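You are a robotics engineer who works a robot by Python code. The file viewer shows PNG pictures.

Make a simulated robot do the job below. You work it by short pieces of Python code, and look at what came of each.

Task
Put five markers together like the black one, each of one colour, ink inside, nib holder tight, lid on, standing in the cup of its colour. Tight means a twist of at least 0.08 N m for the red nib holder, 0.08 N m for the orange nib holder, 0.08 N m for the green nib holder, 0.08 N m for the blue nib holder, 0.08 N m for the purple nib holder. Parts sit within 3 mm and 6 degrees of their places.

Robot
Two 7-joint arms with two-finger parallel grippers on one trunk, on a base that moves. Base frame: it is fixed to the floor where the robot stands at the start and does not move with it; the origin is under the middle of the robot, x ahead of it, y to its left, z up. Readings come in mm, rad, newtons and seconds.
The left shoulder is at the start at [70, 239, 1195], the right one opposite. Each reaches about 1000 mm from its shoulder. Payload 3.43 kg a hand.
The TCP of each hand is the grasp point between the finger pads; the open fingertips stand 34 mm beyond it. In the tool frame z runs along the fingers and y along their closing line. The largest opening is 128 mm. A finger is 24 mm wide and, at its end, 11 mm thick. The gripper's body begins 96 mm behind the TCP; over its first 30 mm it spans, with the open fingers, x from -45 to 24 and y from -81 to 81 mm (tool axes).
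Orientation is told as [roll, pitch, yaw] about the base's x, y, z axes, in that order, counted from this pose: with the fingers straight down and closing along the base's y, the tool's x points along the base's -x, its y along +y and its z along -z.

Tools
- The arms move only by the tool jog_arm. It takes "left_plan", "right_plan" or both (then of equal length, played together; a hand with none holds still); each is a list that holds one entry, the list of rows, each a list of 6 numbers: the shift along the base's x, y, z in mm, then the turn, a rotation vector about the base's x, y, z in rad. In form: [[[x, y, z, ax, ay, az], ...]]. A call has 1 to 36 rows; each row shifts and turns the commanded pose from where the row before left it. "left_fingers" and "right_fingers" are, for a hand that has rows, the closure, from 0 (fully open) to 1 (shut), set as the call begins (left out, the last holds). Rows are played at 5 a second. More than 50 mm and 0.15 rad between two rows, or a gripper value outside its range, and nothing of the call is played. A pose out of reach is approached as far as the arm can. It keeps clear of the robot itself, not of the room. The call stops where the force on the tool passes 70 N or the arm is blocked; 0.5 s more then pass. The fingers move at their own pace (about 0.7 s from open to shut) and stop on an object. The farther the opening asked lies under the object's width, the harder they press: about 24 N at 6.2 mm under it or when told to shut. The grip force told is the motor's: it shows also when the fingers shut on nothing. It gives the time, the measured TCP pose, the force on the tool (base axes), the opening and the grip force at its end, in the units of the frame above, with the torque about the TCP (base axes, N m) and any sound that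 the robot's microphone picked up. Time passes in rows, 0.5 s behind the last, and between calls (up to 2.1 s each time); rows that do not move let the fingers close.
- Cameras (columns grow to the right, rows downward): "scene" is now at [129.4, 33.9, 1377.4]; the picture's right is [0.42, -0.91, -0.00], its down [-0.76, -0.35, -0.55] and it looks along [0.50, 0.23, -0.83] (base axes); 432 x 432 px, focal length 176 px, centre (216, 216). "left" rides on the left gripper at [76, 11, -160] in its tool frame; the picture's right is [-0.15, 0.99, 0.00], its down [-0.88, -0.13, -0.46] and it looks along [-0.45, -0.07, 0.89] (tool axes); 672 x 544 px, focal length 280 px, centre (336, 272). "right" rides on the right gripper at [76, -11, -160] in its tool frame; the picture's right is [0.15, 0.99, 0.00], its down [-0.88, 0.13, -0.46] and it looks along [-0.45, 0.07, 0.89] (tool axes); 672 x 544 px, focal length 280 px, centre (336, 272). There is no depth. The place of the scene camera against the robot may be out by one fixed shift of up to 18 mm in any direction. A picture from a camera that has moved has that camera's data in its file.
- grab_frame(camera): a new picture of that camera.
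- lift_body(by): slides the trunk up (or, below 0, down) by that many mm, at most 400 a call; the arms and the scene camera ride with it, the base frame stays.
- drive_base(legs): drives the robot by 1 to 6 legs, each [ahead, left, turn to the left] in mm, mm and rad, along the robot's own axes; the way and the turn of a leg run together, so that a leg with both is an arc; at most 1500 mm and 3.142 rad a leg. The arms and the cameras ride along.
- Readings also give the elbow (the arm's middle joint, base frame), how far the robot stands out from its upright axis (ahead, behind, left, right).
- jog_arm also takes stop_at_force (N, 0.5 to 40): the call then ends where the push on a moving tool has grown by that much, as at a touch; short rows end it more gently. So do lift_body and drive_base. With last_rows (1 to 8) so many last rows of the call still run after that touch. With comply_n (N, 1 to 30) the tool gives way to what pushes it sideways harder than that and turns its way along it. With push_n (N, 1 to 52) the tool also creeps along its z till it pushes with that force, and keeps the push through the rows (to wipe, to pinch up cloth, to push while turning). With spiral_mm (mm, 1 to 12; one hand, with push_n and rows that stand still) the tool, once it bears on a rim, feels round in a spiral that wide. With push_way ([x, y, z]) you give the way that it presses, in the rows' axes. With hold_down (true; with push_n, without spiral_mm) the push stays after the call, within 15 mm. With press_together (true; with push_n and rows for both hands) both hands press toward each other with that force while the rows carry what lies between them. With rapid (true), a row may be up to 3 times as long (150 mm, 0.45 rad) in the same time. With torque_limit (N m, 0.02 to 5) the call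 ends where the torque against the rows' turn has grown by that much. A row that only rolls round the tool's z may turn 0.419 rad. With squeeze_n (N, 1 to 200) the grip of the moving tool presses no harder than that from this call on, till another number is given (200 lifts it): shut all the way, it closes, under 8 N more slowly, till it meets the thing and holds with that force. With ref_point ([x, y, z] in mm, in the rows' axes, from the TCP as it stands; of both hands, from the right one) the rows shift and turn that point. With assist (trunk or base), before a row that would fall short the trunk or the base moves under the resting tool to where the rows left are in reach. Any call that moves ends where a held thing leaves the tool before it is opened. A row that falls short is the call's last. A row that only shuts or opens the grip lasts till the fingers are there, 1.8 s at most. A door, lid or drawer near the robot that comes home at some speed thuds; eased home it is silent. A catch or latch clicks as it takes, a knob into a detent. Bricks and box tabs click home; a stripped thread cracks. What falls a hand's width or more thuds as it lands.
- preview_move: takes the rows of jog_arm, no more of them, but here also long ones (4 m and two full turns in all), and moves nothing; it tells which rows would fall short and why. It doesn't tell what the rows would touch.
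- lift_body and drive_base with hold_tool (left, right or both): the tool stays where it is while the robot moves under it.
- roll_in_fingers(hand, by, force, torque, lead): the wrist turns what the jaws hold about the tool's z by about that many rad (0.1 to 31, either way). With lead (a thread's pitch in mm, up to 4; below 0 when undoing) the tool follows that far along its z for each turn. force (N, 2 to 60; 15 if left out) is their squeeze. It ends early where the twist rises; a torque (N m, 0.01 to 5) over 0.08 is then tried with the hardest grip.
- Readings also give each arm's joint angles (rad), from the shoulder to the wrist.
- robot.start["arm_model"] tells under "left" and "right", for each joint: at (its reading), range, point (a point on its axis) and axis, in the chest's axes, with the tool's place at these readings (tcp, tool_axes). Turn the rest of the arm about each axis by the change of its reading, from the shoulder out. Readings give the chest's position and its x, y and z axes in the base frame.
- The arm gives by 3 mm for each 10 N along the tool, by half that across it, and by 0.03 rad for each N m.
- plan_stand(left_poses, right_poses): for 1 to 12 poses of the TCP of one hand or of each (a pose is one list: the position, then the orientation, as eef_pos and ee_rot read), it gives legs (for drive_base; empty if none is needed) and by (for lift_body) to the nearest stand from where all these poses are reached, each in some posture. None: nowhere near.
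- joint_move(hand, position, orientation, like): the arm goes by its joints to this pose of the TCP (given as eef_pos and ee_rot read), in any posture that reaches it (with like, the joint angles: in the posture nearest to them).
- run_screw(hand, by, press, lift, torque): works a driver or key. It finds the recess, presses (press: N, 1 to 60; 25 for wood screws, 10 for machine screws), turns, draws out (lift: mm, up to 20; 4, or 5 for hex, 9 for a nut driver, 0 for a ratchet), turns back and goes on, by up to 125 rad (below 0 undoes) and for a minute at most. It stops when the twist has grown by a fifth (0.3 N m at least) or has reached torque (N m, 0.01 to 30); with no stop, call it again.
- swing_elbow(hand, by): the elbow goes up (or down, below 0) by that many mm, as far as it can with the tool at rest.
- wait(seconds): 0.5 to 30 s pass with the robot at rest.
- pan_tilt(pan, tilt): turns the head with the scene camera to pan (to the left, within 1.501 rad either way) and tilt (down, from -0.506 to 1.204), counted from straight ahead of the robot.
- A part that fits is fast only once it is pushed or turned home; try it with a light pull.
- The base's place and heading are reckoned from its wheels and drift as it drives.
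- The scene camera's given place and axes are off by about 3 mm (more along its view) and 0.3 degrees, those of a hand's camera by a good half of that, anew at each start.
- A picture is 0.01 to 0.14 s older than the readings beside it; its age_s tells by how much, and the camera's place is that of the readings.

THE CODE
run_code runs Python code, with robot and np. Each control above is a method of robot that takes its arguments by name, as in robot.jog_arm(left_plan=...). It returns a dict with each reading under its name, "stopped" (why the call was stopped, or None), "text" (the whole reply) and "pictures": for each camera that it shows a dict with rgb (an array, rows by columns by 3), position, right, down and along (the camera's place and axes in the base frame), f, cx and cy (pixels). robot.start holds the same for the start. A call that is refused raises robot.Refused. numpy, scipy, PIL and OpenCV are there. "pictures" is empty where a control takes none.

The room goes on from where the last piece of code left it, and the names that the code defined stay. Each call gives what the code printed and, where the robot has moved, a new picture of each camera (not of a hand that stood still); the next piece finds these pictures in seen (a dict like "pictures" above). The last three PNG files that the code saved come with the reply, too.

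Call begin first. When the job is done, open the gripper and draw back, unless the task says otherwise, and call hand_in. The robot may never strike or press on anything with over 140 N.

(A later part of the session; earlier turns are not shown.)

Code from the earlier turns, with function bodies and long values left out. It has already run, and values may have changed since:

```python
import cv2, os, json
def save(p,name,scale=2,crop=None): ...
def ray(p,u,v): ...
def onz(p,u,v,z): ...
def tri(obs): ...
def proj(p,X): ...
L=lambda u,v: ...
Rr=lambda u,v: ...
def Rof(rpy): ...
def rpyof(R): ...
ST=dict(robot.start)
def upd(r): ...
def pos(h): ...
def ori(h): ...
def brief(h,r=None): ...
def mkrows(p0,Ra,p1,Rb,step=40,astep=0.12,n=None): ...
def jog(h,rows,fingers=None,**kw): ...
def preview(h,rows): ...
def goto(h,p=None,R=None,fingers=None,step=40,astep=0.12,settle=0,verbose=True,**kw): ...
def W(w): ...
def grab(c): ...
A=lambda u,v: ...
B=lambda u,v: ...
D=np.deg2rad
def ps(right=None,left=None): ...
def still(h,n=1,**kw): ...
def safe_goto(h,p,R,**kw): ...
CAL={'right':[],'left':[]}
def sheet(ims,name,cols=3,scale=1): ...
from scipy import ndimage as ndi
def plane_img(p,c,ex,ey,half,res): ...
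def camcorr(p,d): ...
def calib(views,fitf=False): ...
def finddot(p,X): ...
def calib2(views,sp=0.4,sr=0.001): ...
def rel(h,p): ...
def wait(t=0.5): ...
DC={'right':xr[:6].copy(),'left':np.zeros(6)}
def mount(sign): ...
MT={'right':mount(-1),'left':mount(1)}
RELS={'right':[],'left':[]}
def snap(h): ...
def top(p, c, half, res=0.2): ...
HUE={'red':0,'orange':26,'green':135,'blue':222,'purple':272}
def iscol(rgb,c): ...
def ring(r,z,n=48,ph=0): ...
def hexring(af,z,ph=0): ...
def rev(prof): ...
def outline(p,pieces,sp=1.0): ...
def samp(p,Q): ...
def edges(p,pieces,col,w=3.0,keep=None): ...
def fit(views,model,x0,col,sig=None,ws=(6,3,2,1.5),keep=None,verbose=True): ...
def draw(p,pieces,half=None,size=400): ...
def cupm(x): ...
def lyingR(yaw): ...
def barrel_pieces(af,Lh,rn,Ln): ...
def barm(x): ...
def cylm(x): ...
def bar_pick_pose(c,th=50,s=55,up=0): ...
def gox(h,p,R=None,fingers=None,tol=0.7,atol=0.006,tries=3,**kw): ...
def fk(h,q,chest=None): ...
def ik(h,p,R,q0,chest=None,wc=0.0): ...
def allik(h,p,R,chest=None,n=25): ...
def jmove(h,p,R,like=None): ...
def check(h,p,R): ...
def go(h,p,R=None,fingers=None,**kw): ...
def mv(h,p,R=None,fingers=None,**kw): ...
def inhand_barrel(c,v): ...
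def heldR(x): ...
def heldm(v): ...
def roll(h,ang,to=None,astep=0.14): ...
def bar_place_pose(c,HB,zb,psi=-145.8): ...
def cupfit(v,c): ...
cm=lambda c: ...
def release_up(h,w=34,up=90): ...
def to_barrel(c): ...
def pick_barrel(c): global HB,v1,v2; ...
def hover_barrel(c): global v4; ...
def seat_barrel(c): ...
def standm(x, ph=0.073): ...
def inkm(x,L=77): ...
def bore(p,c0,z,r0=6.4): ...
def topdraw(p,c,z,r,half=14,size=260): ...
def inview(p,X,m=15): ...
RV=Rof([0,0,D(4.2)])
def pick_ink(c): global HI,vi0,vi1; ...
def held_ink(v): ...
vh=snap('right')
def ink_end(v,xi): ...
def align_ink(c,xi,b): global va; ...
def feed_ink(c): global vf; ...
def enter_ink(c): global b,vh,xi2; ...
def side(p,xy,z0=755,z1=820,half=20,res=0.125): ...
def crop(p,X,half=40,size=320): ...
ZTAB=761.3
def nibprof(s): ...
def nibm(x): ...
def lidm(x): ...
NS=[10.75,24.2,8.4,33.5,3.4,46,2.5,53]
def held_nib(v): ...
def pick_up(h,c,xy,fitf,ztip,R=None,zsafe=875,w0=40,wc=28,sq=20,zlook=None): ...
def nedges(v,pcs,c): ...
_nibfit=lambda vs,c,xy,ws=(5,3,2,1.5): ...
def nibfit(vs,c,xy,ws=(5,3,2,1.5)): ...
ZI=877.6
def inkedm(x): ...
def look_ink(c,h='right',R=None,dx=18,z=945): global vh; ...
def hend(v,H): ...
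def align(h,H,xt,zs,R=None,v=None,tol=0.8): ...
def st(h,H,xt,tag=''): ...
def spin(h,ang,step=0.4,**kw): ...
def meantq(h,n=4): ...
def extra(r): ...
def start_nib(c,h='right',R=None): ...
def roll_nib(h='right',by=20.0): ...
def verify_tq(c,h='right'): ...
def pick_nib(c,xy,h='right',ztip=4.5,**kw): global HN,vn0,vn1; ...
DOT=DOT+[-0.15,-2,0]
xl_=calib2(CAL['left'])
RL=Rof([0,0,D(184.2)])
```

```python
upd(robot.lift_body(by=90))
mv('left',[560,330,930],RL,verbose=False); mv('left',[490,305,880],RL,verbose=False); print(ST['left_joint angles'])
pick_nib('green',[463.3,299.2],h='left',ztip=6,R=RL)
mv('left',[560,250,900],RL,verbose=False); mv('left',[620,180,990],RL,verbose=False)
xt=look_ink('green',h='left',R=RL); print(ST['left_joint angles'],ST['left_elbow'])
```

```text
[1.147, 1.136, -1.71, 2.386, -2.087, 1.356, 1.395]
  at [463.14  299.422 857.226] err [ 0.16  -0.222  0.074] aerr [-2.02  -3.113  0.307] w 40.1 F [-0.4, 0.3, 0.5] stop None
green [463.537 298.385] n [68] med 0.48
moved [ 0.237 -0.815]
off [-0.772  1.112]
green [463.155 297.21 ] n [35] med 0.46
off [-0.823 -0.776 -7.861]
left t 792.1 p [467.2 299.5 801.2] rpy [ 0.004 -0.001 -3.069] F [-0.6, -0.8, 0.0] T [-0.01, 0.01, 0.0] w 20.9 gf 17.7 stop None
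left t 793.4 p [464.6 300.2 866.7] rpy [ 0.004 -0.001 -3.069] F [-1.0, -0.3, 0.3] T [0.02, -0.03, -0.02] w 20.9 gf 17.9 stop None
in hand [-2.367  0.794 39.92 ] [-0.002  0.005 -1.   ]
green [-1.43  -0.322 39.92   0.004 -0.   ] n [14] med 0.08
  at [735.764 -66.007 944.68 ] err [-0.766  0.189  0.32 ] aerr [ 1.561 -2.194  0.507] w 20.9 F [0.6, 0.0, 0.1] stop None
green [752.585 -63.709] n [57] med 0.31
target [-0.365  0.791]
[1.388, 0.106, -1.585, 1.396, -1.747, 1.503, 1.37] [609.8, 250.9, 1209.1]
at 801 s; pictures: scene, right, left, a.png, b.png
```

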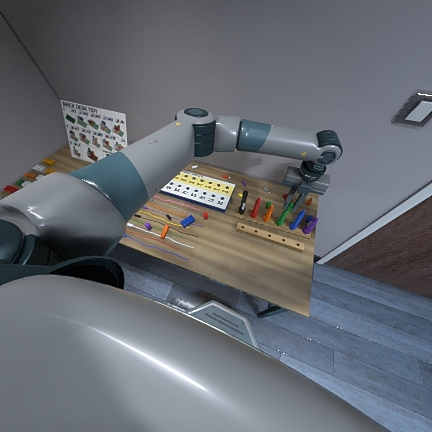

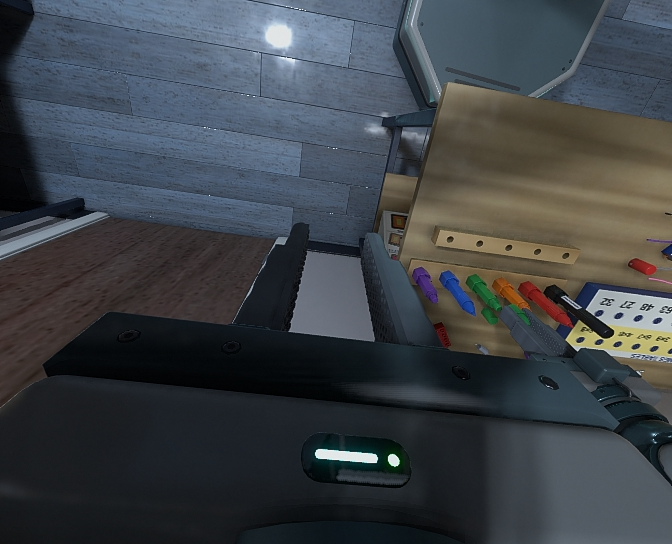

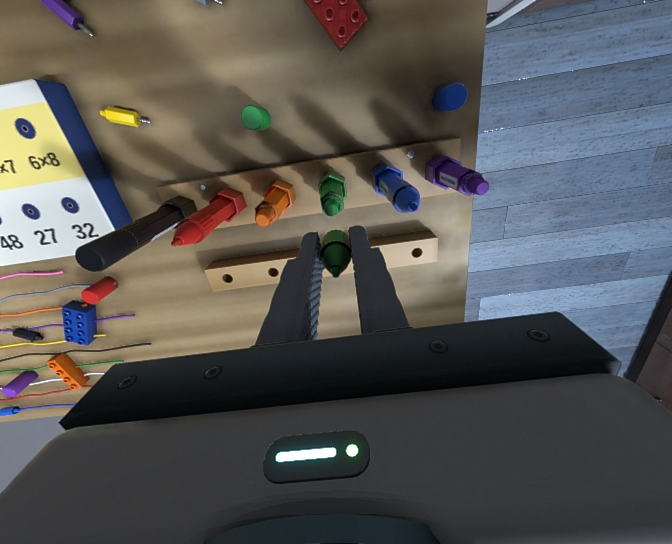

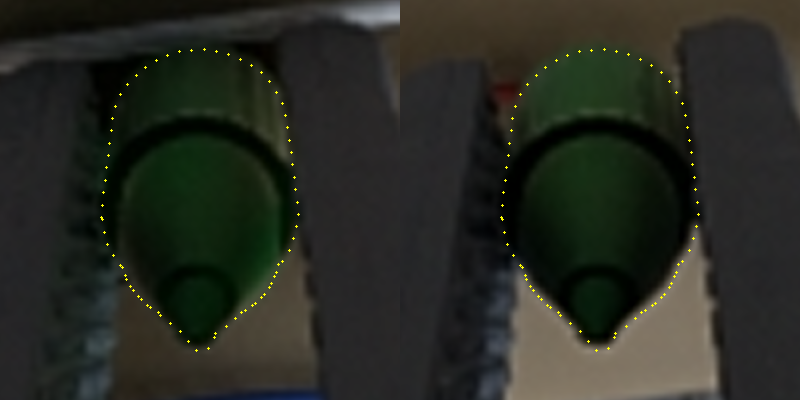

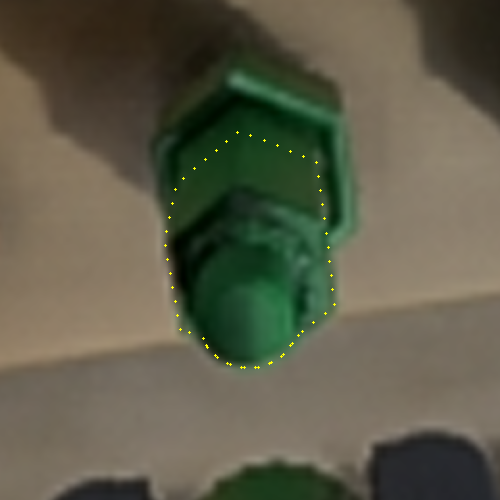

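```python
def start_nib(c,h='right',R=None,n=4):
    v=align(h,HN,xt,[ZI+14,ZI+8,ZI+3],v=vh,R=R)
    v=align(h,HN,xt,[ZI-6],v=v,R=R); assert not ST['stopped']
    r=jog(h,[[0,0,-1,0,0,0]]*14,stop_at_force=3); v=st(h,HN,xt,'touch'); assert hend(v,HN)[2]<869
    r=still(h,5,push_n=5); v=st(h,HN,xt,'push'); extra(r)
    for i in range(n):
        rp=[float(a) for a in v['R']@[HN[0],HN[1],0]]
        r=jog(h,[[0,0,0,0,0,-0.1]]*10,push_n=5,torque_limit=0.1,ref_point=rp); v=st(h,HN,xt,'turn'); extra(r)
        if r['stopped']: break
    save(v,'a.png',6,(290,180,390,290))
start_nib('green','left',RL)
```

```text
end [ -0.336   0.098 893.363] tilt [ 5.088 -3.803] 
end [  1.137  -2.149 886.101] tilt [ 5.932 -3.321] 
end [  1.09    1.976 880.067] tilt [-7.266  2.333] 
end [ -1.569  -0.719 871.721] tilt [ 1.937 -1.277] 
touch end [ -2.186  -1.448 861.929] yaw -3.07 tilt [1. 3.] F [0.0, 1.1, 0.4] T [0.08, -0.04, 0.01] w 20.9 stopped in row 13 (left hand): the force on the tool changed by as much as was asked; the commanded pose now lies on the row's line, as far along as the tool got
push end [ -1.237  -1.032 862.841] yaw -3.07 tilt [ 6. -2.] F [0.5, 1.0, 4.2] T [0.08, -0.09, -0.01] w 20.9 
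turn end [ -1.647  -1.071 860.948] yaw 2.21 tilt [4. 0.] F [1.6, 0.2, 3.5] T [0.01, -0.09, 0.0] w 20.9 
turn end [ -1.436   0.419 861.225] yaw 1.22 tilt [ 3. -1.] F [0.5, -0.5, 3.8] T [0.01, -0.07, 0.06] w 20.9 
turn end [  0.123  -1.667 860.7  ] yaw 0.21 tilt [ 0. -2.] F [-0.1, -0.9, 4.8] T [0.0, 0.0, 0.04] w 20.9 
turn end [ -0.202  -1.565 860.701] yaw -0.79 tilt [-4. -0.] F [-0.3, 0.4, 4.1] T [0.03, 0.04, 0.01] w 20.9
at 819 s; pictures: scene, left, a.png
```

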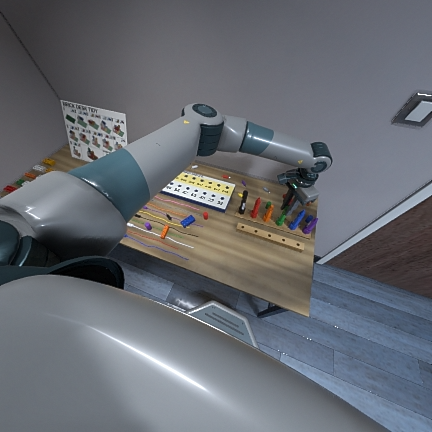

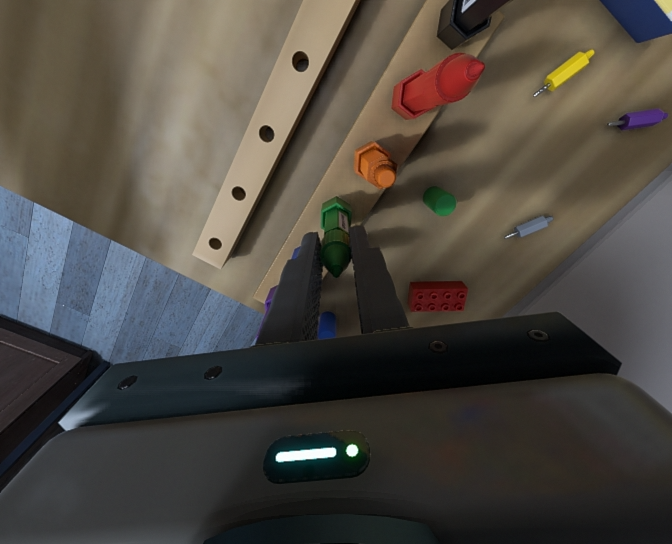

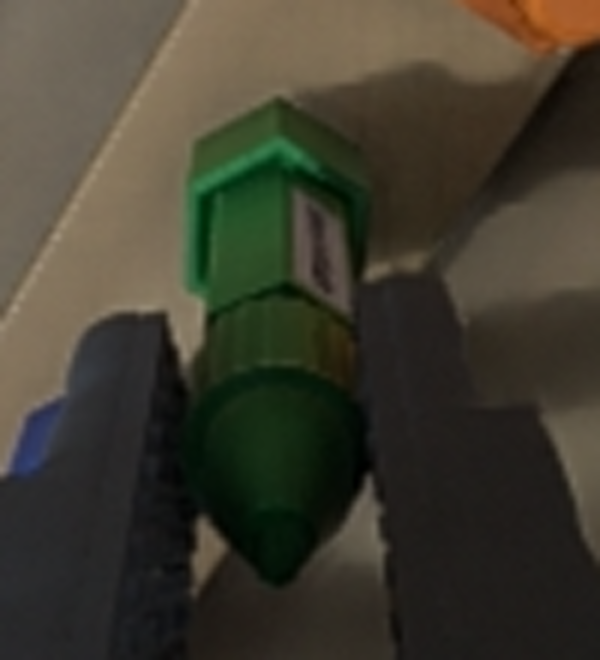

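```python
def recentre(h):
    v=snap(h); d=v['R']@[HN[0],HN[1],0]
    still(h,4,fingers=W(31)); jog(h,[np.r_[d[:2],0.8,0,0,0],[0]*6]); HN[:2]=0; return st(h,HN,xt,'recentred')
recentre('left')
r=roll_nib('left')
```

```text
recentred end [ -0.205  -0.055 858.324] yaw -0.79 tilt [-5.  1.] F [0.2, 0.5, -0.8] T [-0.03, 0.01, -0.03] w 31.2 
   | fingers rolled: 14.713
   | strokes: 7
   | stopped: the twist at the wrist rose to the torque asked for
roll end [ -1.53   -0.947 852.189] yaw 0.78 tilt [-8.  6.] F [0.1, 0.2, -0.4] T [-0.01, 0.0, -0.03] w 33.7 the twist at the wrist rose to the torque asked for
at 879 s; pictures: scene, left, a.png
```

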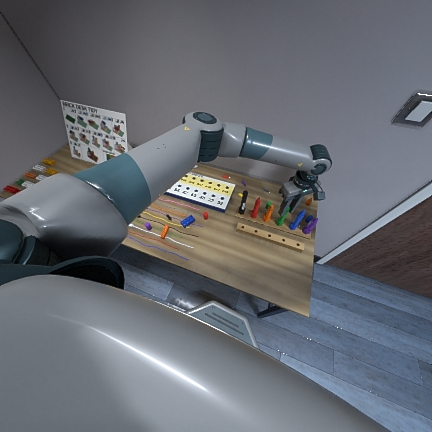

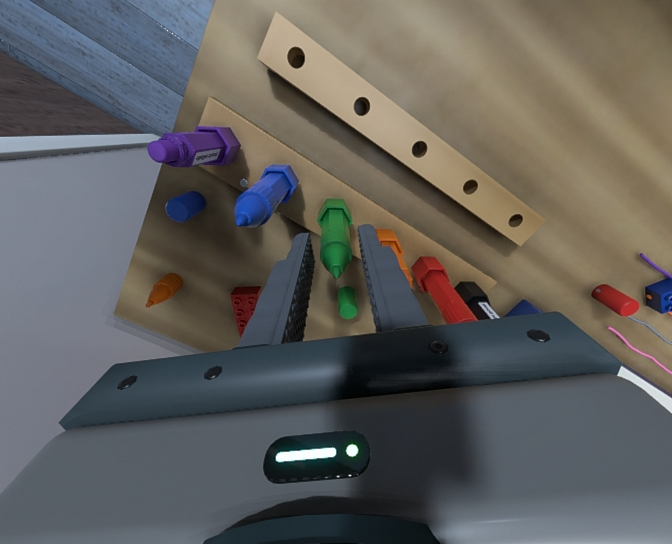

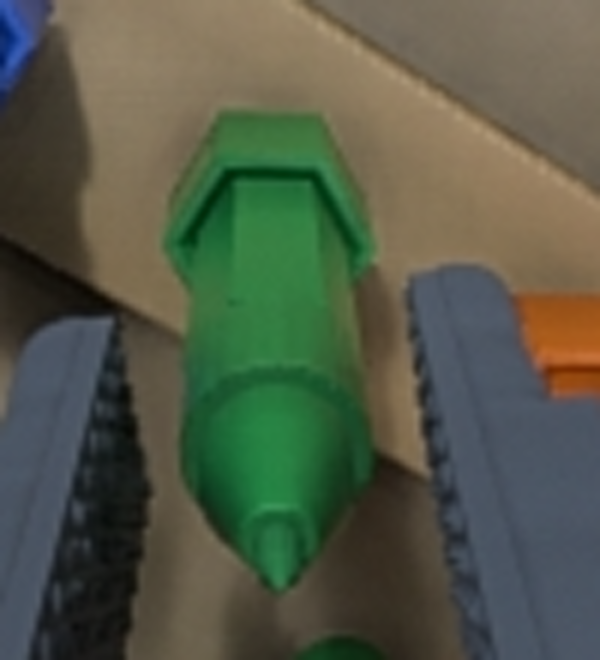

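```python
jog('left',[[0,0,3,0,0,0],[0]*6])
verify_tq('green','left')
mv('left',[600,300,1000],Rof(D([0,0,100])),W(40),verbose=False)
mv('left',[450,680,920],RL,verbose=False); print(ST['left_joint angles'])
v=snap('left')
def findblob(v,c,X,rad=60,minpx=60):
    m=iscol(np.asarray(v['rgb']).reshape(-1,3),c).reshape(v['rgb'].shape[:2]); lab,n=ndi.label(m); u=proj(v,X); out=[]
    for l in range(1,n+1):
        yy,xx=np.nonzero(lab==l)
        if len(xx)>minpx and np.hypot(xx.mean()-u[0],yy.mean()-u[1])<rad: out.append((np.hypot(xx.mean()-u[0],yy.mean()-u[1]),onz(v,xx.mean()+.5,yy.mean()+.5,X[2])[:2],len(xx)))
    return sorted(out,key=lambda o:o[0])
print(findblob(v,'purple',[411,727,782]),findblob(v,'orange',[468,697,780]))
```

```text
grip end [ -0.889  -1.041 855.988] yaw 0.78 tilt [-3. -2.] F [1.1, 0.1, 0.9] T [-0.01, -0.05, 0.01] w 20.4 
  0.75 -0.02 [-0.2, -0.4, 0.9] 20.4
  0.722 0.13 [-0.3, 0.3, 0.2] 20.4
held 0.11 [0.12, 0.09, 0.1, 0.13] zero 0.0033333333333333327
  0.697 0.2 [0.8, -0.6, -0.1] 20.4
held 0.175 [0.2, 0.16, 0.13, 0.21] zero 0.0033333333333333327
left t 891.8 p [752.5 -65.  984.7] rpy [0.005 0.002 0.687] F [-1.4, 0.1, 0.1] T [0.01, -0.01, -0.02] w 33.7 gf 0.1 stop None
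[1.278, 1.756, -1.689, 1.813, -1.62, 1.166, 0.14]
[] [(np.float64(2.59636977041117), array([468.758, 698.905]), 497)]
at 898 s; pictures: scene, left
```

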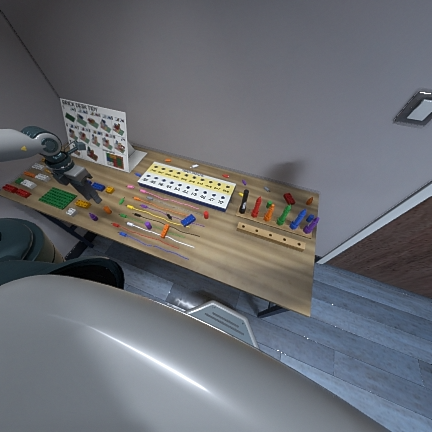

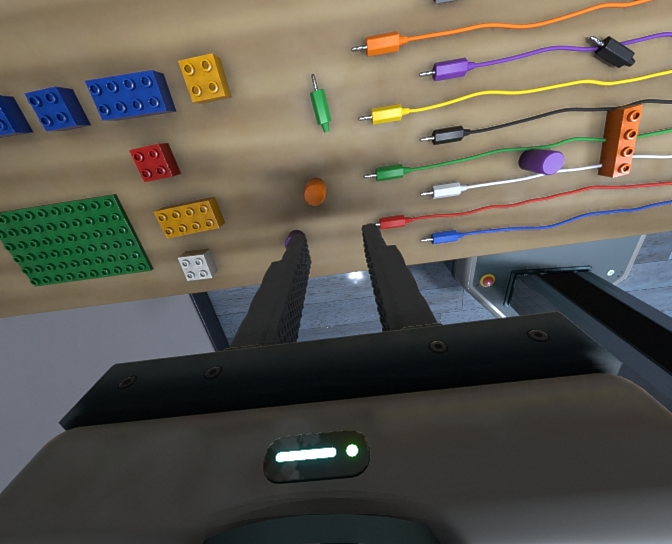

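```python
mv('left',[412,728,900],RL,verbose=False,settle=1); v=snap('left')
bl=findblob(v,'purple',[411,728,782]); print(bl)
x=nibfit([v],'purple',bl[0][1])
pick_nib('purple',x,h='left',ztip=5,R=RL)
mv('left',[520,560,990],RL,verbose=False); mv('left',[640,150,1000],RL,verbose=False)
xt=look_ink('purple',h='left',R=RL); print(ST['left_joint angles'],ST['left_elbow'])
```

```text
[(np.float64(2.8617697039525996), array([412.911, 728.989]), 326)]
purple [414.432 729.282] n [65] med 0.38
  at [415.512 729.791 857.451] err [-1.08  -0.509 -0.151] aerr [7.786 0.729 5.643] w 39.9 F [-0.3, -0.1, 0.3] stop None
purple [412.29 728.76] n [37] med 0.4
moved [-2.142 -0.522]
off [-1.579  0.902]
purple [411.271 727.485] n [9] med 0.16
Traceback (most recent call last):
  File "code72", line 5, in <module>
    pick_nib('purple',x,h='left',ztip=5,R=RL)
    ~~~~~~~~^^^^^^^^^^^^^^^^^^^^^^^^^^^^^^^^^
  File "code65", line 5, in pick_nib
    vn0,vn1,x=pick_up(h,c,np.array(xy),nibfit,ztip,**kw)
              ~~~~~~~^^^^^^^^^^^^^^^^^^^^^^^^^^^^^^^^^^^
  File "code48", line 21, in pick_up
    v=snap(h); x2=fitf([v],c,x,ws=(2,1.5)); e=np.r_[x2,zt]-v['tcp_cam']; print('off',e); e[:2]*=0.7
                  ~~~~^^^^^^^^^^^^^^^^^^^^
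  File "code50", line 7, in nibfit
    save(vs[0],'a.png',2,(0,0,672,400)); raise RuntimeError('part not seen (%d edges)'%n)
                                         ^^^^^^^^^^^^^^^^^^^^^^^^^^^^^^^^^^^^^^^^^^^^^^^^
RuntimeError: part not seen (16 edges)
at 904 s; pictures: scene, left, a.png
```

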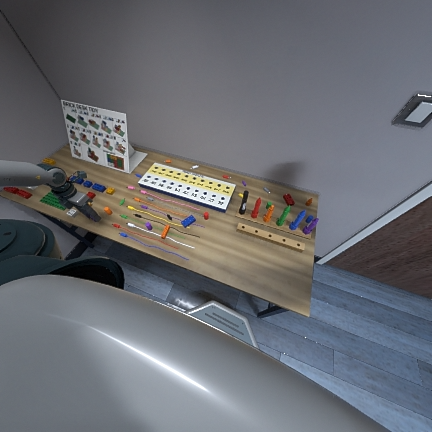

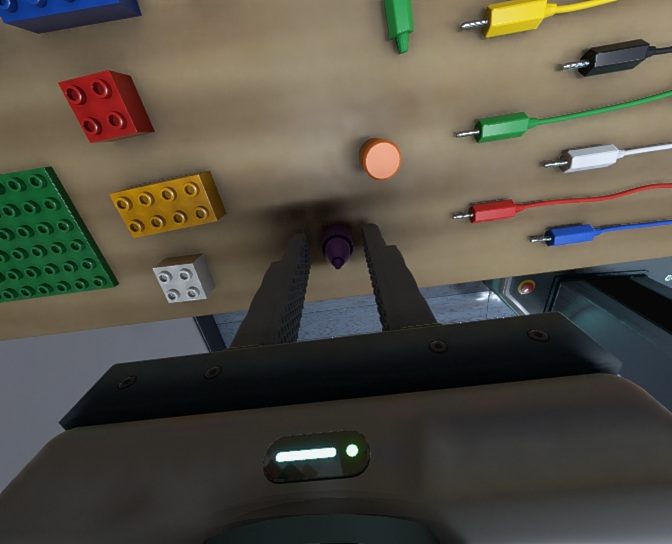

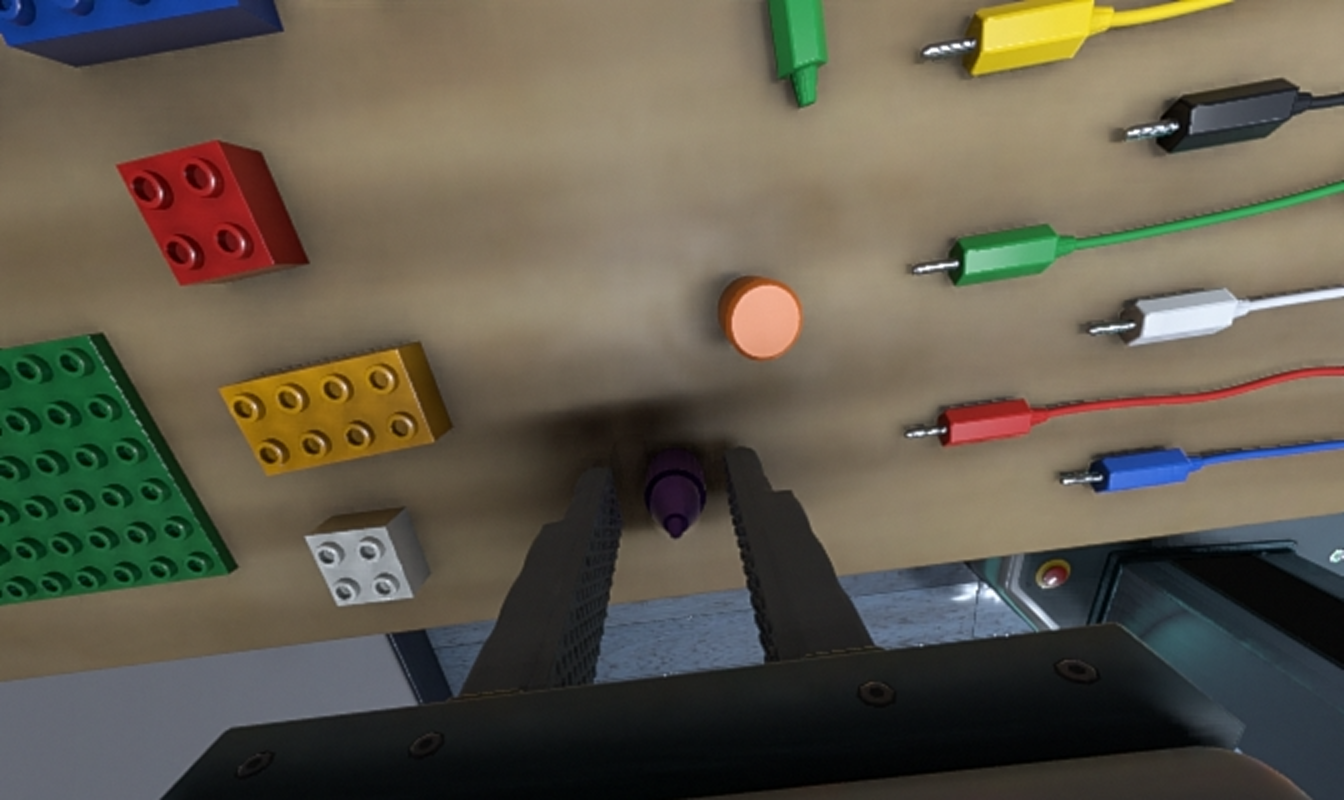

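```python
v=snap('left'); print(v['tcp_cam'],v['tcp_read'])
def bright(im,g=0.55): return (255*(np.asarray(im)/255.)**g).astype(np.uint8)
vb=dict(v); vb['rgb']=bright(v['rgb']); vb.pop('imf',None)
sheet([draw(vb,nibm(np.r_[q,NS]),half=30,size=500) for q in ([412.3,728.76],[411.3,727.5])],'a.png',2)
```

```text
[412.182 730.284 808.39 ] [412.2 731.2 808.2]
at 904 s; pictures: a.png
```

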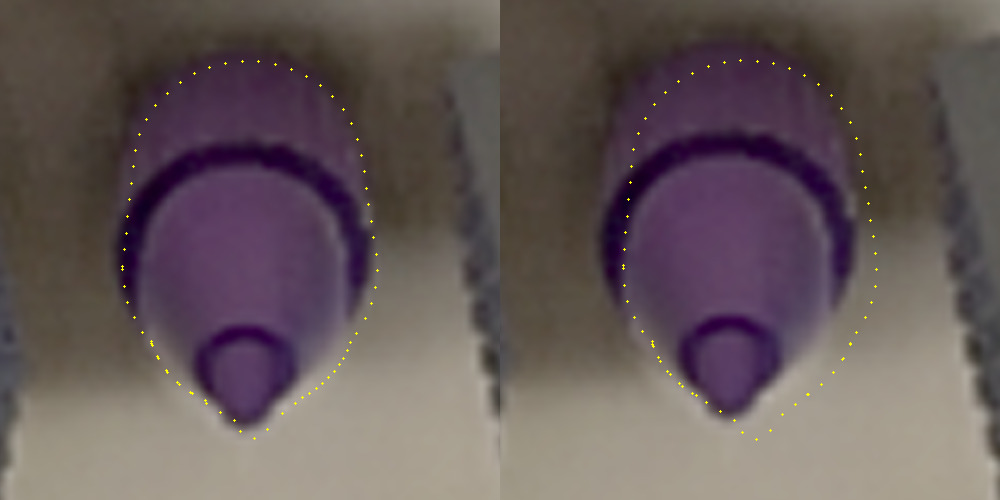

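```python
HUE.update(purple=285,green=125)
def iscol(rgb,c):
    rgb=np.asarray(rgb,np.float32).reshape(-1,1,3)/255
    hsv=cv2.cvtColor(np.clip(rgb,0,1),cv2.COLOR_RGB2HSV)[:,0]
    if c=='black': return hsv[:,2]<0.25
    dh=np.abs((hsv[:,0]-HUE[c]+180)%360-180)
    tol={'red':12,'orange':11,'green':45,'blue':17,'purple':40}[c]
    smin={'red':0.42,'orange':0.58,'green':0.28,'blue':0.45,'purple':0.24}[c]
    return (dh<tol)&(hsv[:,1]>smin)&(hsv[:,2]>0.04)
x=_nibfit([v],'purple',[413.3,729.4],ws=(2,1.5))
h='left'
e=np.r_[413.3,729.4,800.3]-v['tcp_cam']; e[:2]*=0.8
r=jog(h,[np.r_[e/2,0,0,0]]*2,stop_at_force=4); assert not r['stopped']
still(h,2,fingers=W(28)); still(h,5,fingers=1.0,squeeze_n=20); brief(h); vn0=snap(h)
jog(h,[[0,0,4,0,0,0],[0,0,10,0,0,0],[0,0,20,0,0,0],[0,0,30,0,0,0],[0]*6]); brief(h)
b=vn0['R'].T@(np.r_[413.3,729.4,ZTAB]-vn0['tcp']); a=vn0['R'].T@[0,0,1]; print('in hand',b,a)
mv('left',[520,560,990],RL,verbose=False); mv('left',[640,150,1000],RL,verbose=False,settle=1); vn1=snap(h)
HN=fit([vn1],held_nib(vn1),[b[0],0,b[2],-a[0],0],'purple',sig=[1,.5,.4,.01,.005],ws=(3,2,1.5))
def br(v):
    q=dict(v); q['rgb']=bright(v['rgb']); q.pop('imf',None); return q
xt=look_ink('purple',h='left',R=RL); print(ST['left_joint angles'],ST['left_elbow'])
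sheet([draw(br(q),held_nib(q)(HN),size=400) for q in (vn0,vn1,vh)],'a.png',3)
```

```text
purple [413.108 729.406] n [61] med 0.36
left t 907.5 p [415.  730.6 800.5] rpy [-0.003  0.004 -3.068] F [0.3, 0.2, -0.3] T [-0.03, -0.04, 0.01] w 20.9 gf 18.8 stop None
left t 909.0 p [414.8 731.5 864. ] rpy [-0.003  0.004 -3.068] F [-0.1, 1.0, 0.3] T [0.02, 0.02, 0.01] w 20.9 gf 18.5 stop None
in hand [-1.499  0.76  39.405] [ 0.003 -0.003 -1.   ]
purple [-0.423  0.097 39.467 -0.003 -0.001] n [56] med 0.17
  at [ 743.466 -186.783  945.116] err [ 0.232  1.165 -0.116] aerr [ 1.349  4.732 -0.603] w 20.9 F [-0.1, 1.3, -0.3] stop None
purple [ 761.505 -184.413] n [66] med 0.09
target [-0.145 -0.113]
[1.368, -0.201, -1.555, 1.014, -1.777, 1.506, 1.295] [594.5, 122.2, 1209.7]
at 918 s; pictures: scene, left, b.png, a.png
```

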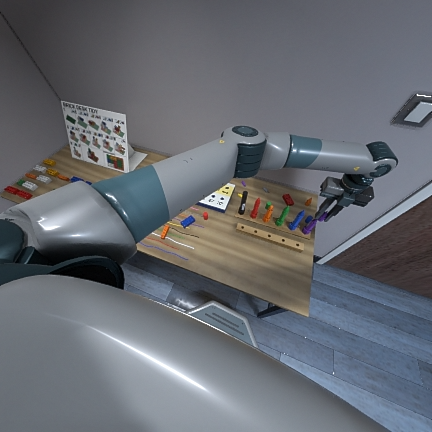

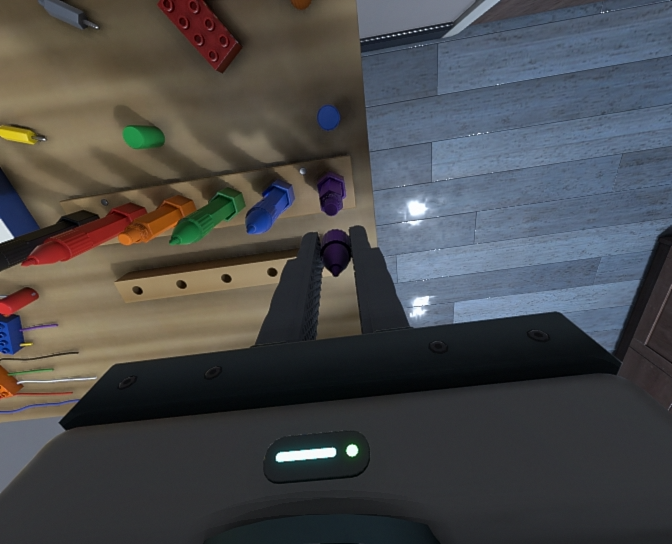

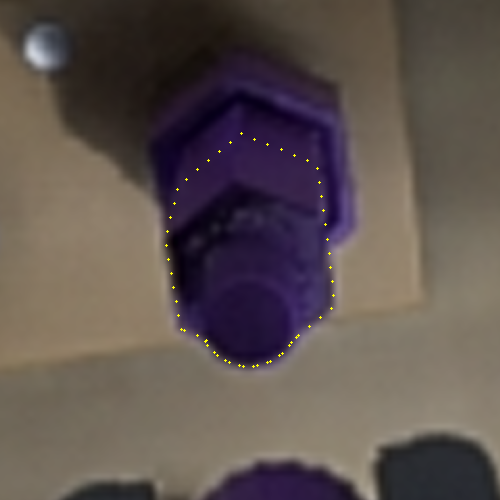

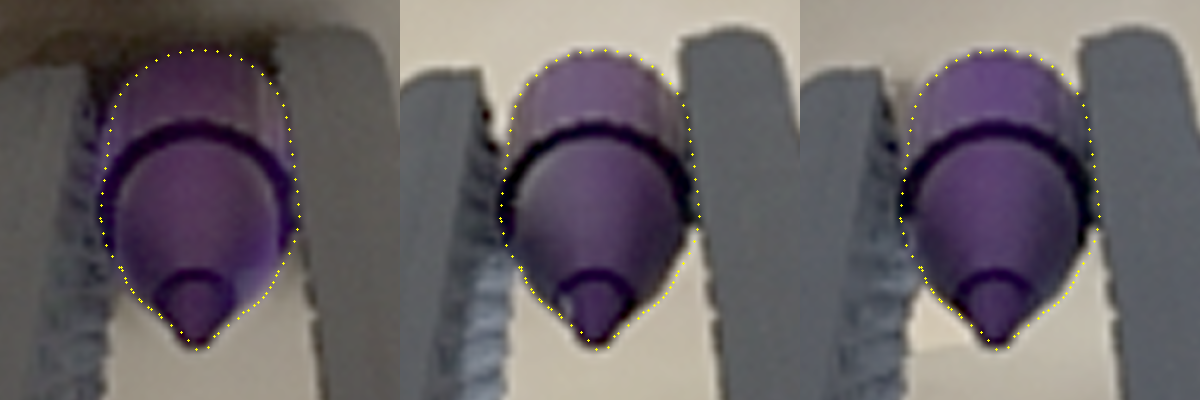

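```python
start_nib('purple','left',RL)
```

```text
end [ -0.918   0.172 891.54 ] tilt [ 1.152 -0.724] 
end [ -0.628   0.548 883.441] tilt [ 1.066 -1.815] 
end [  0.121   0.319 881.614] tilt [2.868 0.284] 
end [ -0.892  -0.402 871.695] tilt [ 1.77  -0.304] 
touch end [ -1.126  -0.567 860.856] yaw -3.07 tilt [ 4. -0.] F [1.6, 0.0, 0.5] T [0.07, -0.02, -0.02] w 20.9 stopped in row 13 (left hand): the force on the tool changed by as much as was asked; the commanded pose now lies on the row's line, as far along as the tool got
push end [ -1.129  -0.096 860.853] yaw -3.07 tilt [1. 1.] F [-0.2, 1.6, 5.4] T [0.09, 0.02, -0.04] w 20.9 
turn end [ -1.464  -0.361 860.993] yaw 2.22 tilt [1. 0.] F [0.1, 0.6, 5.6] T [-0.05, 0.02, 0.04] w 20.9 
turn end [ -1.26   -0.199 861.131] yaw 1.22 tilt [-6.  0.] F [-1.1, -0.5, 2.2] T [-0.05, -0.04, 0.01] w 20.9 
turn end [  0.106   0.156 860.679] yaw 0.22 tilt [-4.  4.] F [-0.6, 0.0, 3.6] T [0.09, 0.09, 0.03] w 20.9 
turn end [  1.255  -1.122 861.697] yaw -0.79 tilt [-3. -2.] F [-1.7, 0.9, 2.3] T [0.06, 0.06, 0.04] w 20.9
at 935 s; pictures: scene, left, a.png
```

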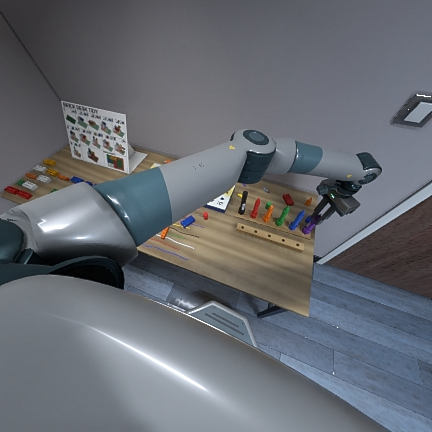

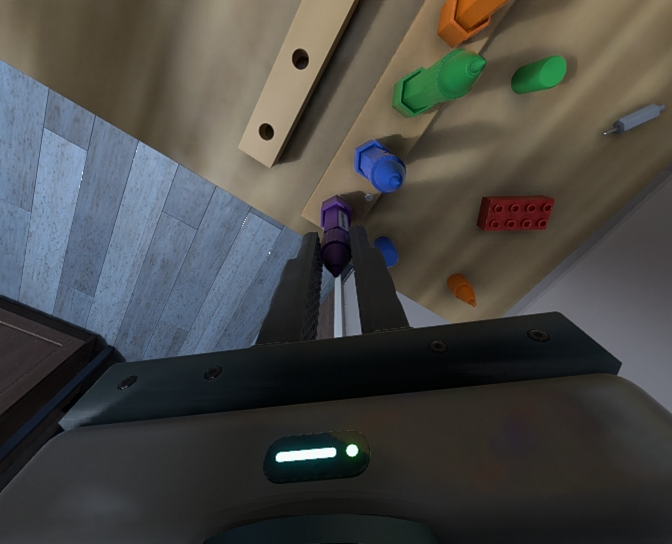

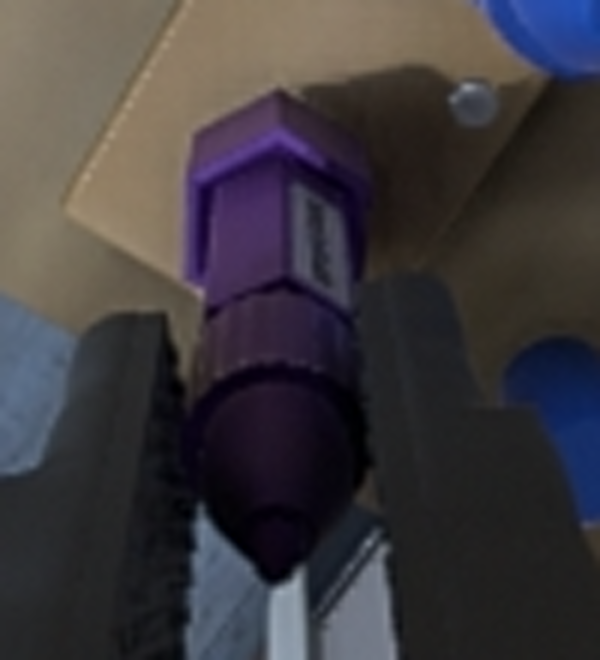

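```python
still('left',4,fingers=W(31)); jog('left',[[-1.0,0.6,1.0,0,0,0],[0]*6]); HN[:2]=0; st('left',HN,xt,'recentred')
r=roll_nib('left')
```

```text
recentred end [ -2.347  -0.22  860.226] yaw -0.79 tilt [-5. -2.] F [-0.7, -0.1, 0.0] T [-0.04, 0.0, 0.01] w 31.2 
   | fingers rolled: 14.835
   | strokes: 7
   | stopped: the twist at the wrist rose to the torque asked for
roll end [ -1.859  -1.567 854.783] yaw 0.39 tilt [-7.  4.] F [0.4, 0.4, 0.4] T [-0.01, 0.02, 0.0] w 33.9 the twist at the wrist rose to the torque asked for
at 996 s; pictures: scene, left, a.png
```

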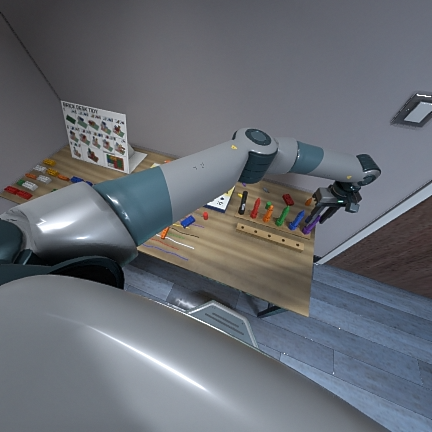

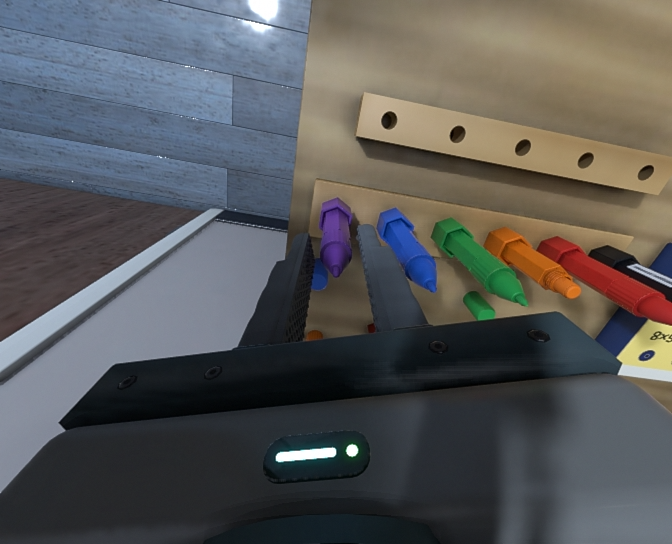

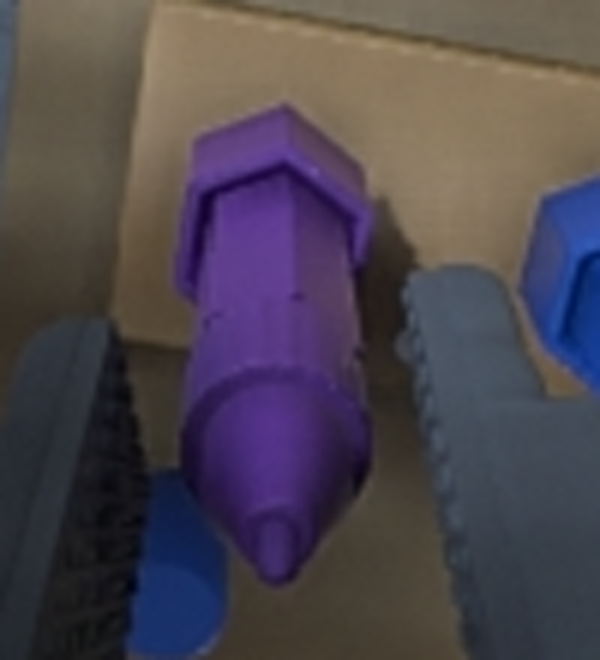

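```python
jog('left',[[0.8,0.8,2,0,0,0],[0]*6])
verify_tq('purple','left')
mv('left',[660,150,1050],Rof(D([0,0,90])),W(40),verbose=False)
mv('left',[520,540,1200],Rof(D([0,0,150])),verbose=False)
upd(robot.lift_body(by=-170)); print(ST['chest position'],pos('left'),pos('right'))
mv('right',[700,-300,1000],RV,W(40),verbose=False)
for tgt in ([932,-169,900],[932,-169,857],[932,-169,800]):
    print(preview('right',mkrows(pos('right'),ori('right'),tgt,RV)), ik('right',np.array(tgt,float),RV,np.array(ST['right_joint angles']))[0])
```

```text
grip end [ -1.113  -0.314 856.983] yaw 0.39 tilt [-3.  5.] F [0.7, -0.2, 1.1] T [-0.01, 0.0, 0.0] w 20.5 
  0.376 0.19 [1.7, -0.6, 1.7] 20.5
held 0.1875 [0.19, 0.18, 0.18, 0.2] zero -0.013333333333333334
left t 1005.2 p [ 763.8 -182.8  988.2] rpy [0.006 0.003 0.364] F [-0.8, 0.2, -0.3] T [0.01, 0.01, -0.04] w 34.9 gf 0.1 stop None
[119.9, 0.0, 1123.2] [ 520.2  540.1 1030.9] [ 601.6 -401.4  973.4]
every row is in reach [ 1.57   0.167 -1.512  0.594 -1.618  1.603 -2.79 ]
every row is in reach [ 1.515  0.164 -1.522  0.587 -1.632  1.547 -2.794]
every row is in reach [ 1.444  0.137 -1.537  0.524 -1.647  1.471 -2.828]
at 1016 s; pictures: scene, right, left
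```

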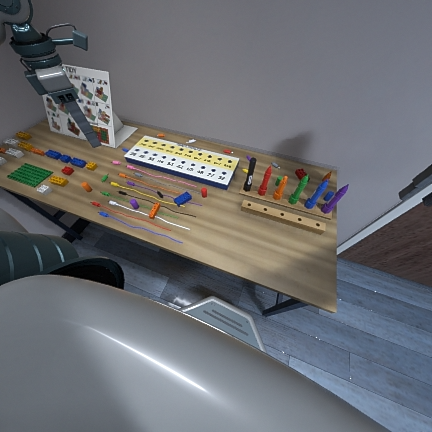

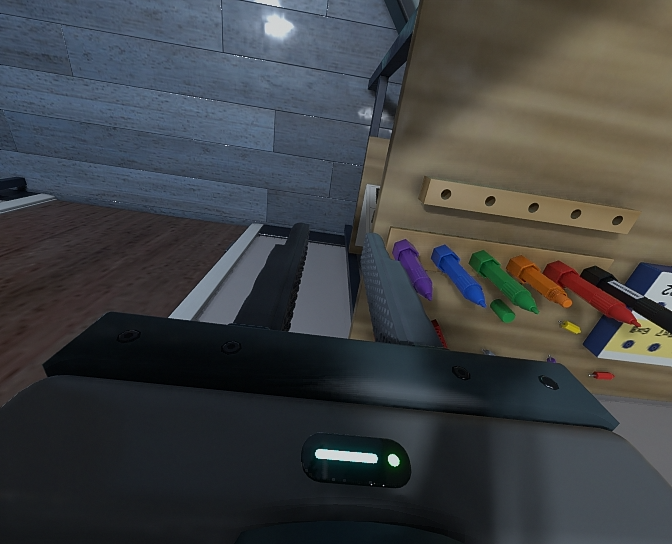

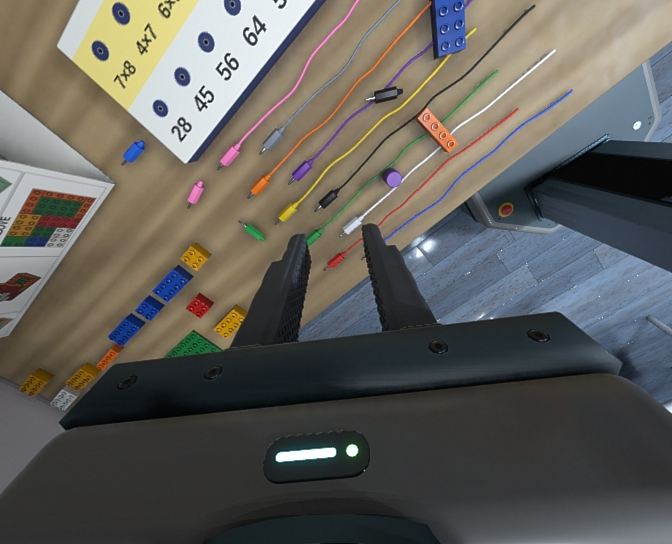

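```python
mv('right',[880,-220,985],RV,verbose=False)
mv('right',[925,-172,900],RV,settle=1); v=snap('right')
bl=findblob(v,'orange',[932,-169,782]); print(bl)
x=nibfit([v],'orange',bl[0][1]); print(ST['right_joint angles'],ST['right_elbow'])
sheet([draw(br(v),nibm(np.r_[x,NS]),half=30,size=400)],'a.png',1)
```

```text
right t 1018.9 p [ 924.6 -174.7  899.6] rpy [-0.001 -0.003  0.078] F [-0.5, 0.2, -0.3] T [-0.03, -0.01, 0.03] w 39.7 gf 0.1 stop None
[(np.float64(3.0996612664146617), array([ 929.235, -168.688]), 481)]
orange [ 930.439 -168.343] n [102] med 0.22
[1.555, 0.237, -1.464, 0.749, -1.658, 1.625, -2.714] [607.3, -312.3, 1122.9]
at 1019 s; pictures: scene, right, a.png
```

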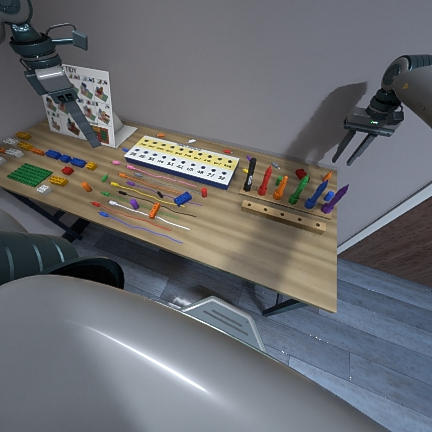

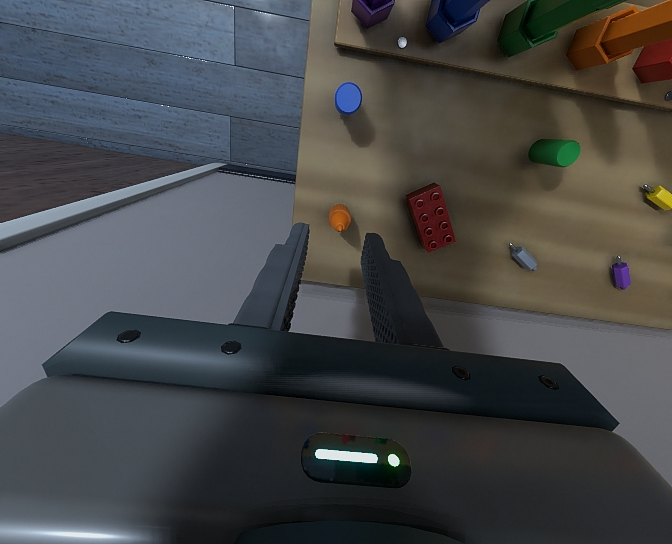

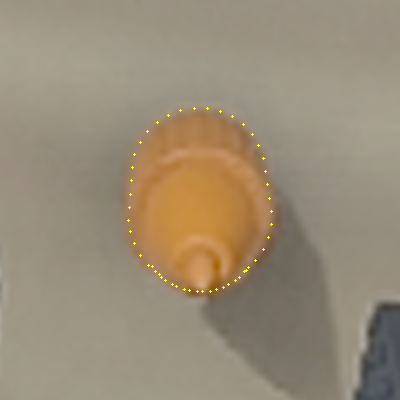

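```python
pick_nib('orange',x,ztip=5)
mv('right',[890,-150,985],RV,verbose=False)
xt=look_ink('orange'); print(ST['right_joint angles'],ST['right_elbow'])
```

```text
at [ 930.785 -168.848  858.874] err [-0.346  0.505 -1.574] aerr [ 5.882 -2.047 -3.741] w 39.7 F [0.6, 0.4, 0.6] stop None
orange [ 932.042 -168.668] n [120] med 0.23
moved [ 1.604 -0.325]
off [1.691 0.754]
orange [ 929.605 -168.758] n [99] med 0.24
off [-1.286 -2.154 -8.097]
right t 1027.8 p [ 930.5 -168.8  799.3] rpy [ 0.002 -0.004  0.067] F [0.1, 0.1, -0.2] T [0.0, -0.01, 0.02] w 20.7 gf 17.9 stop None
right t 1029.1 p [ 930.1 -170.5  864.5] rpy [ 0.002 -0.006  0.067] F [-0.2, 0.2, 0.6] T [0.01, 0.03, -0.01] w 20.7 gf 17.6 stop None
in hand [ 0.977  0.439 38.178] [-0.005  0.005 -1.   ]
orange [ 0.236 -0.053 38.202  0.008  0.002] n [92] med 0.23
  at [766.474  -2.387 945.227] err [-0.073 -0.894 -0.227] aerr [ 1.59   3.701 -0.195] w 20.7 F [-0.2, 0.1, -0.9] stop None
orange [748.306  -3.819] n [65] med 0.29
target [-0.144  0.781]
[1.59, 0.227, -1.438, 1.431, -1.576, 1.705, -2.014] [611.8, -304.7, 1136.1]
at 1033 s; pictures: scene, right, a.png, b.png
```

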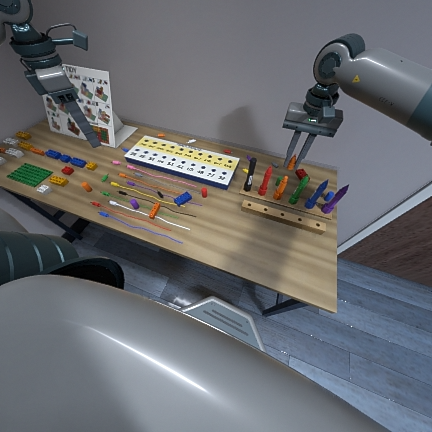

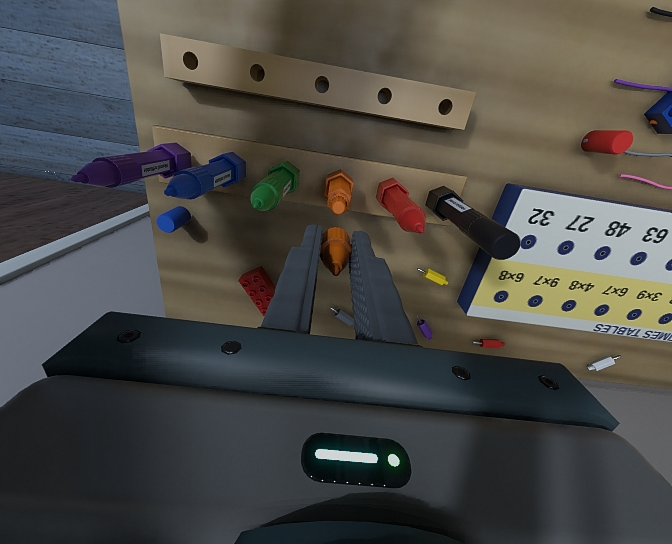

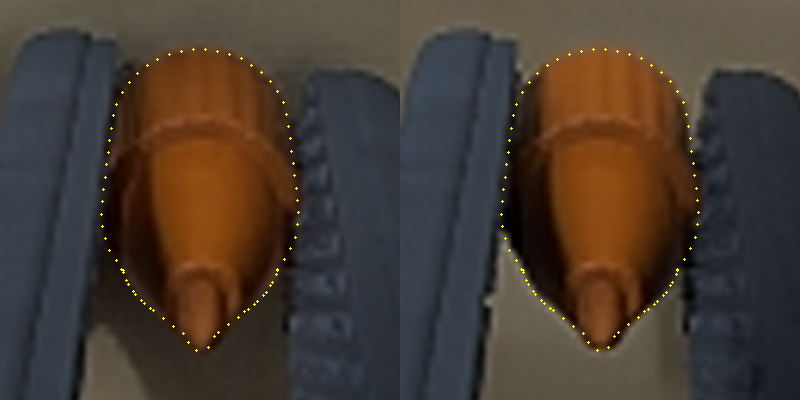

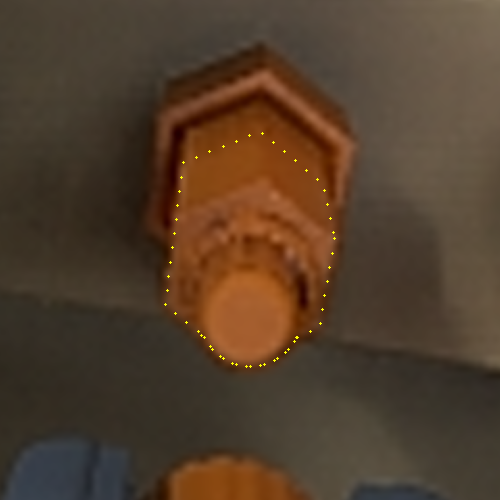

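```python
start_nib('orange')
```

```text
end [ -0.238   1.573 890.784] tilt [-1.879  1.557] 
end [  0.621   1.918 886.448] tilt [-0.917  1.072] 
end [  0.021  -1.601 879.217] tilt [ 0.588 -1.509] 
end [ -0.08    0.23  873.293] tilt [-1.524  0.561] 
touch end [  1.117   1.825 868.569] yaw 0.07 tilt [1. 1.] F [0.1, 0.3, 0.6] T [-0.04, 0.02, 0.01] w 20.7 stopped in row 9 (right hand): the force on the tool changed by as much as was asked; the commanded pose now lies on the row's line, as far along as the tool got
push end [  0.914   1.691 868.332] yaw 0.08 tilt [2. 1.] F [0.1, -1.4, 4.0] T [-0.02, 0.04, 0.02] w 20.7 
turn end [ -0.184   0.795 863.687] yaw -0.92 tilt [ 1. -4.] F [-0.7, -1.4, 6.5] T [-0.03, 0.06, -0.01] w 20.7 
turn end [  0.026   0.851 862.994] yaw -1.92 tilt [ 3. -5.] F [0.7, -0.3, 5.4] T [-0.08, -0.04, -0.01] w 20.7 
turn end [ -1.528   0.66  863.002] yaw -2.93 tilt [ 3. -1.] F [1.3, -0.9, 5.3] T [-0.12, -0.03, -0.01] w 20.7 
turn end [  0.899   1.478 862.712] yaw 2.36 tilt [-1. -5.] F [0.4, -1.7, 3.4] T [-0.1, 0.05, 0.04] w 20.7
at 1050 s; pictures: scene, right, a.png
```

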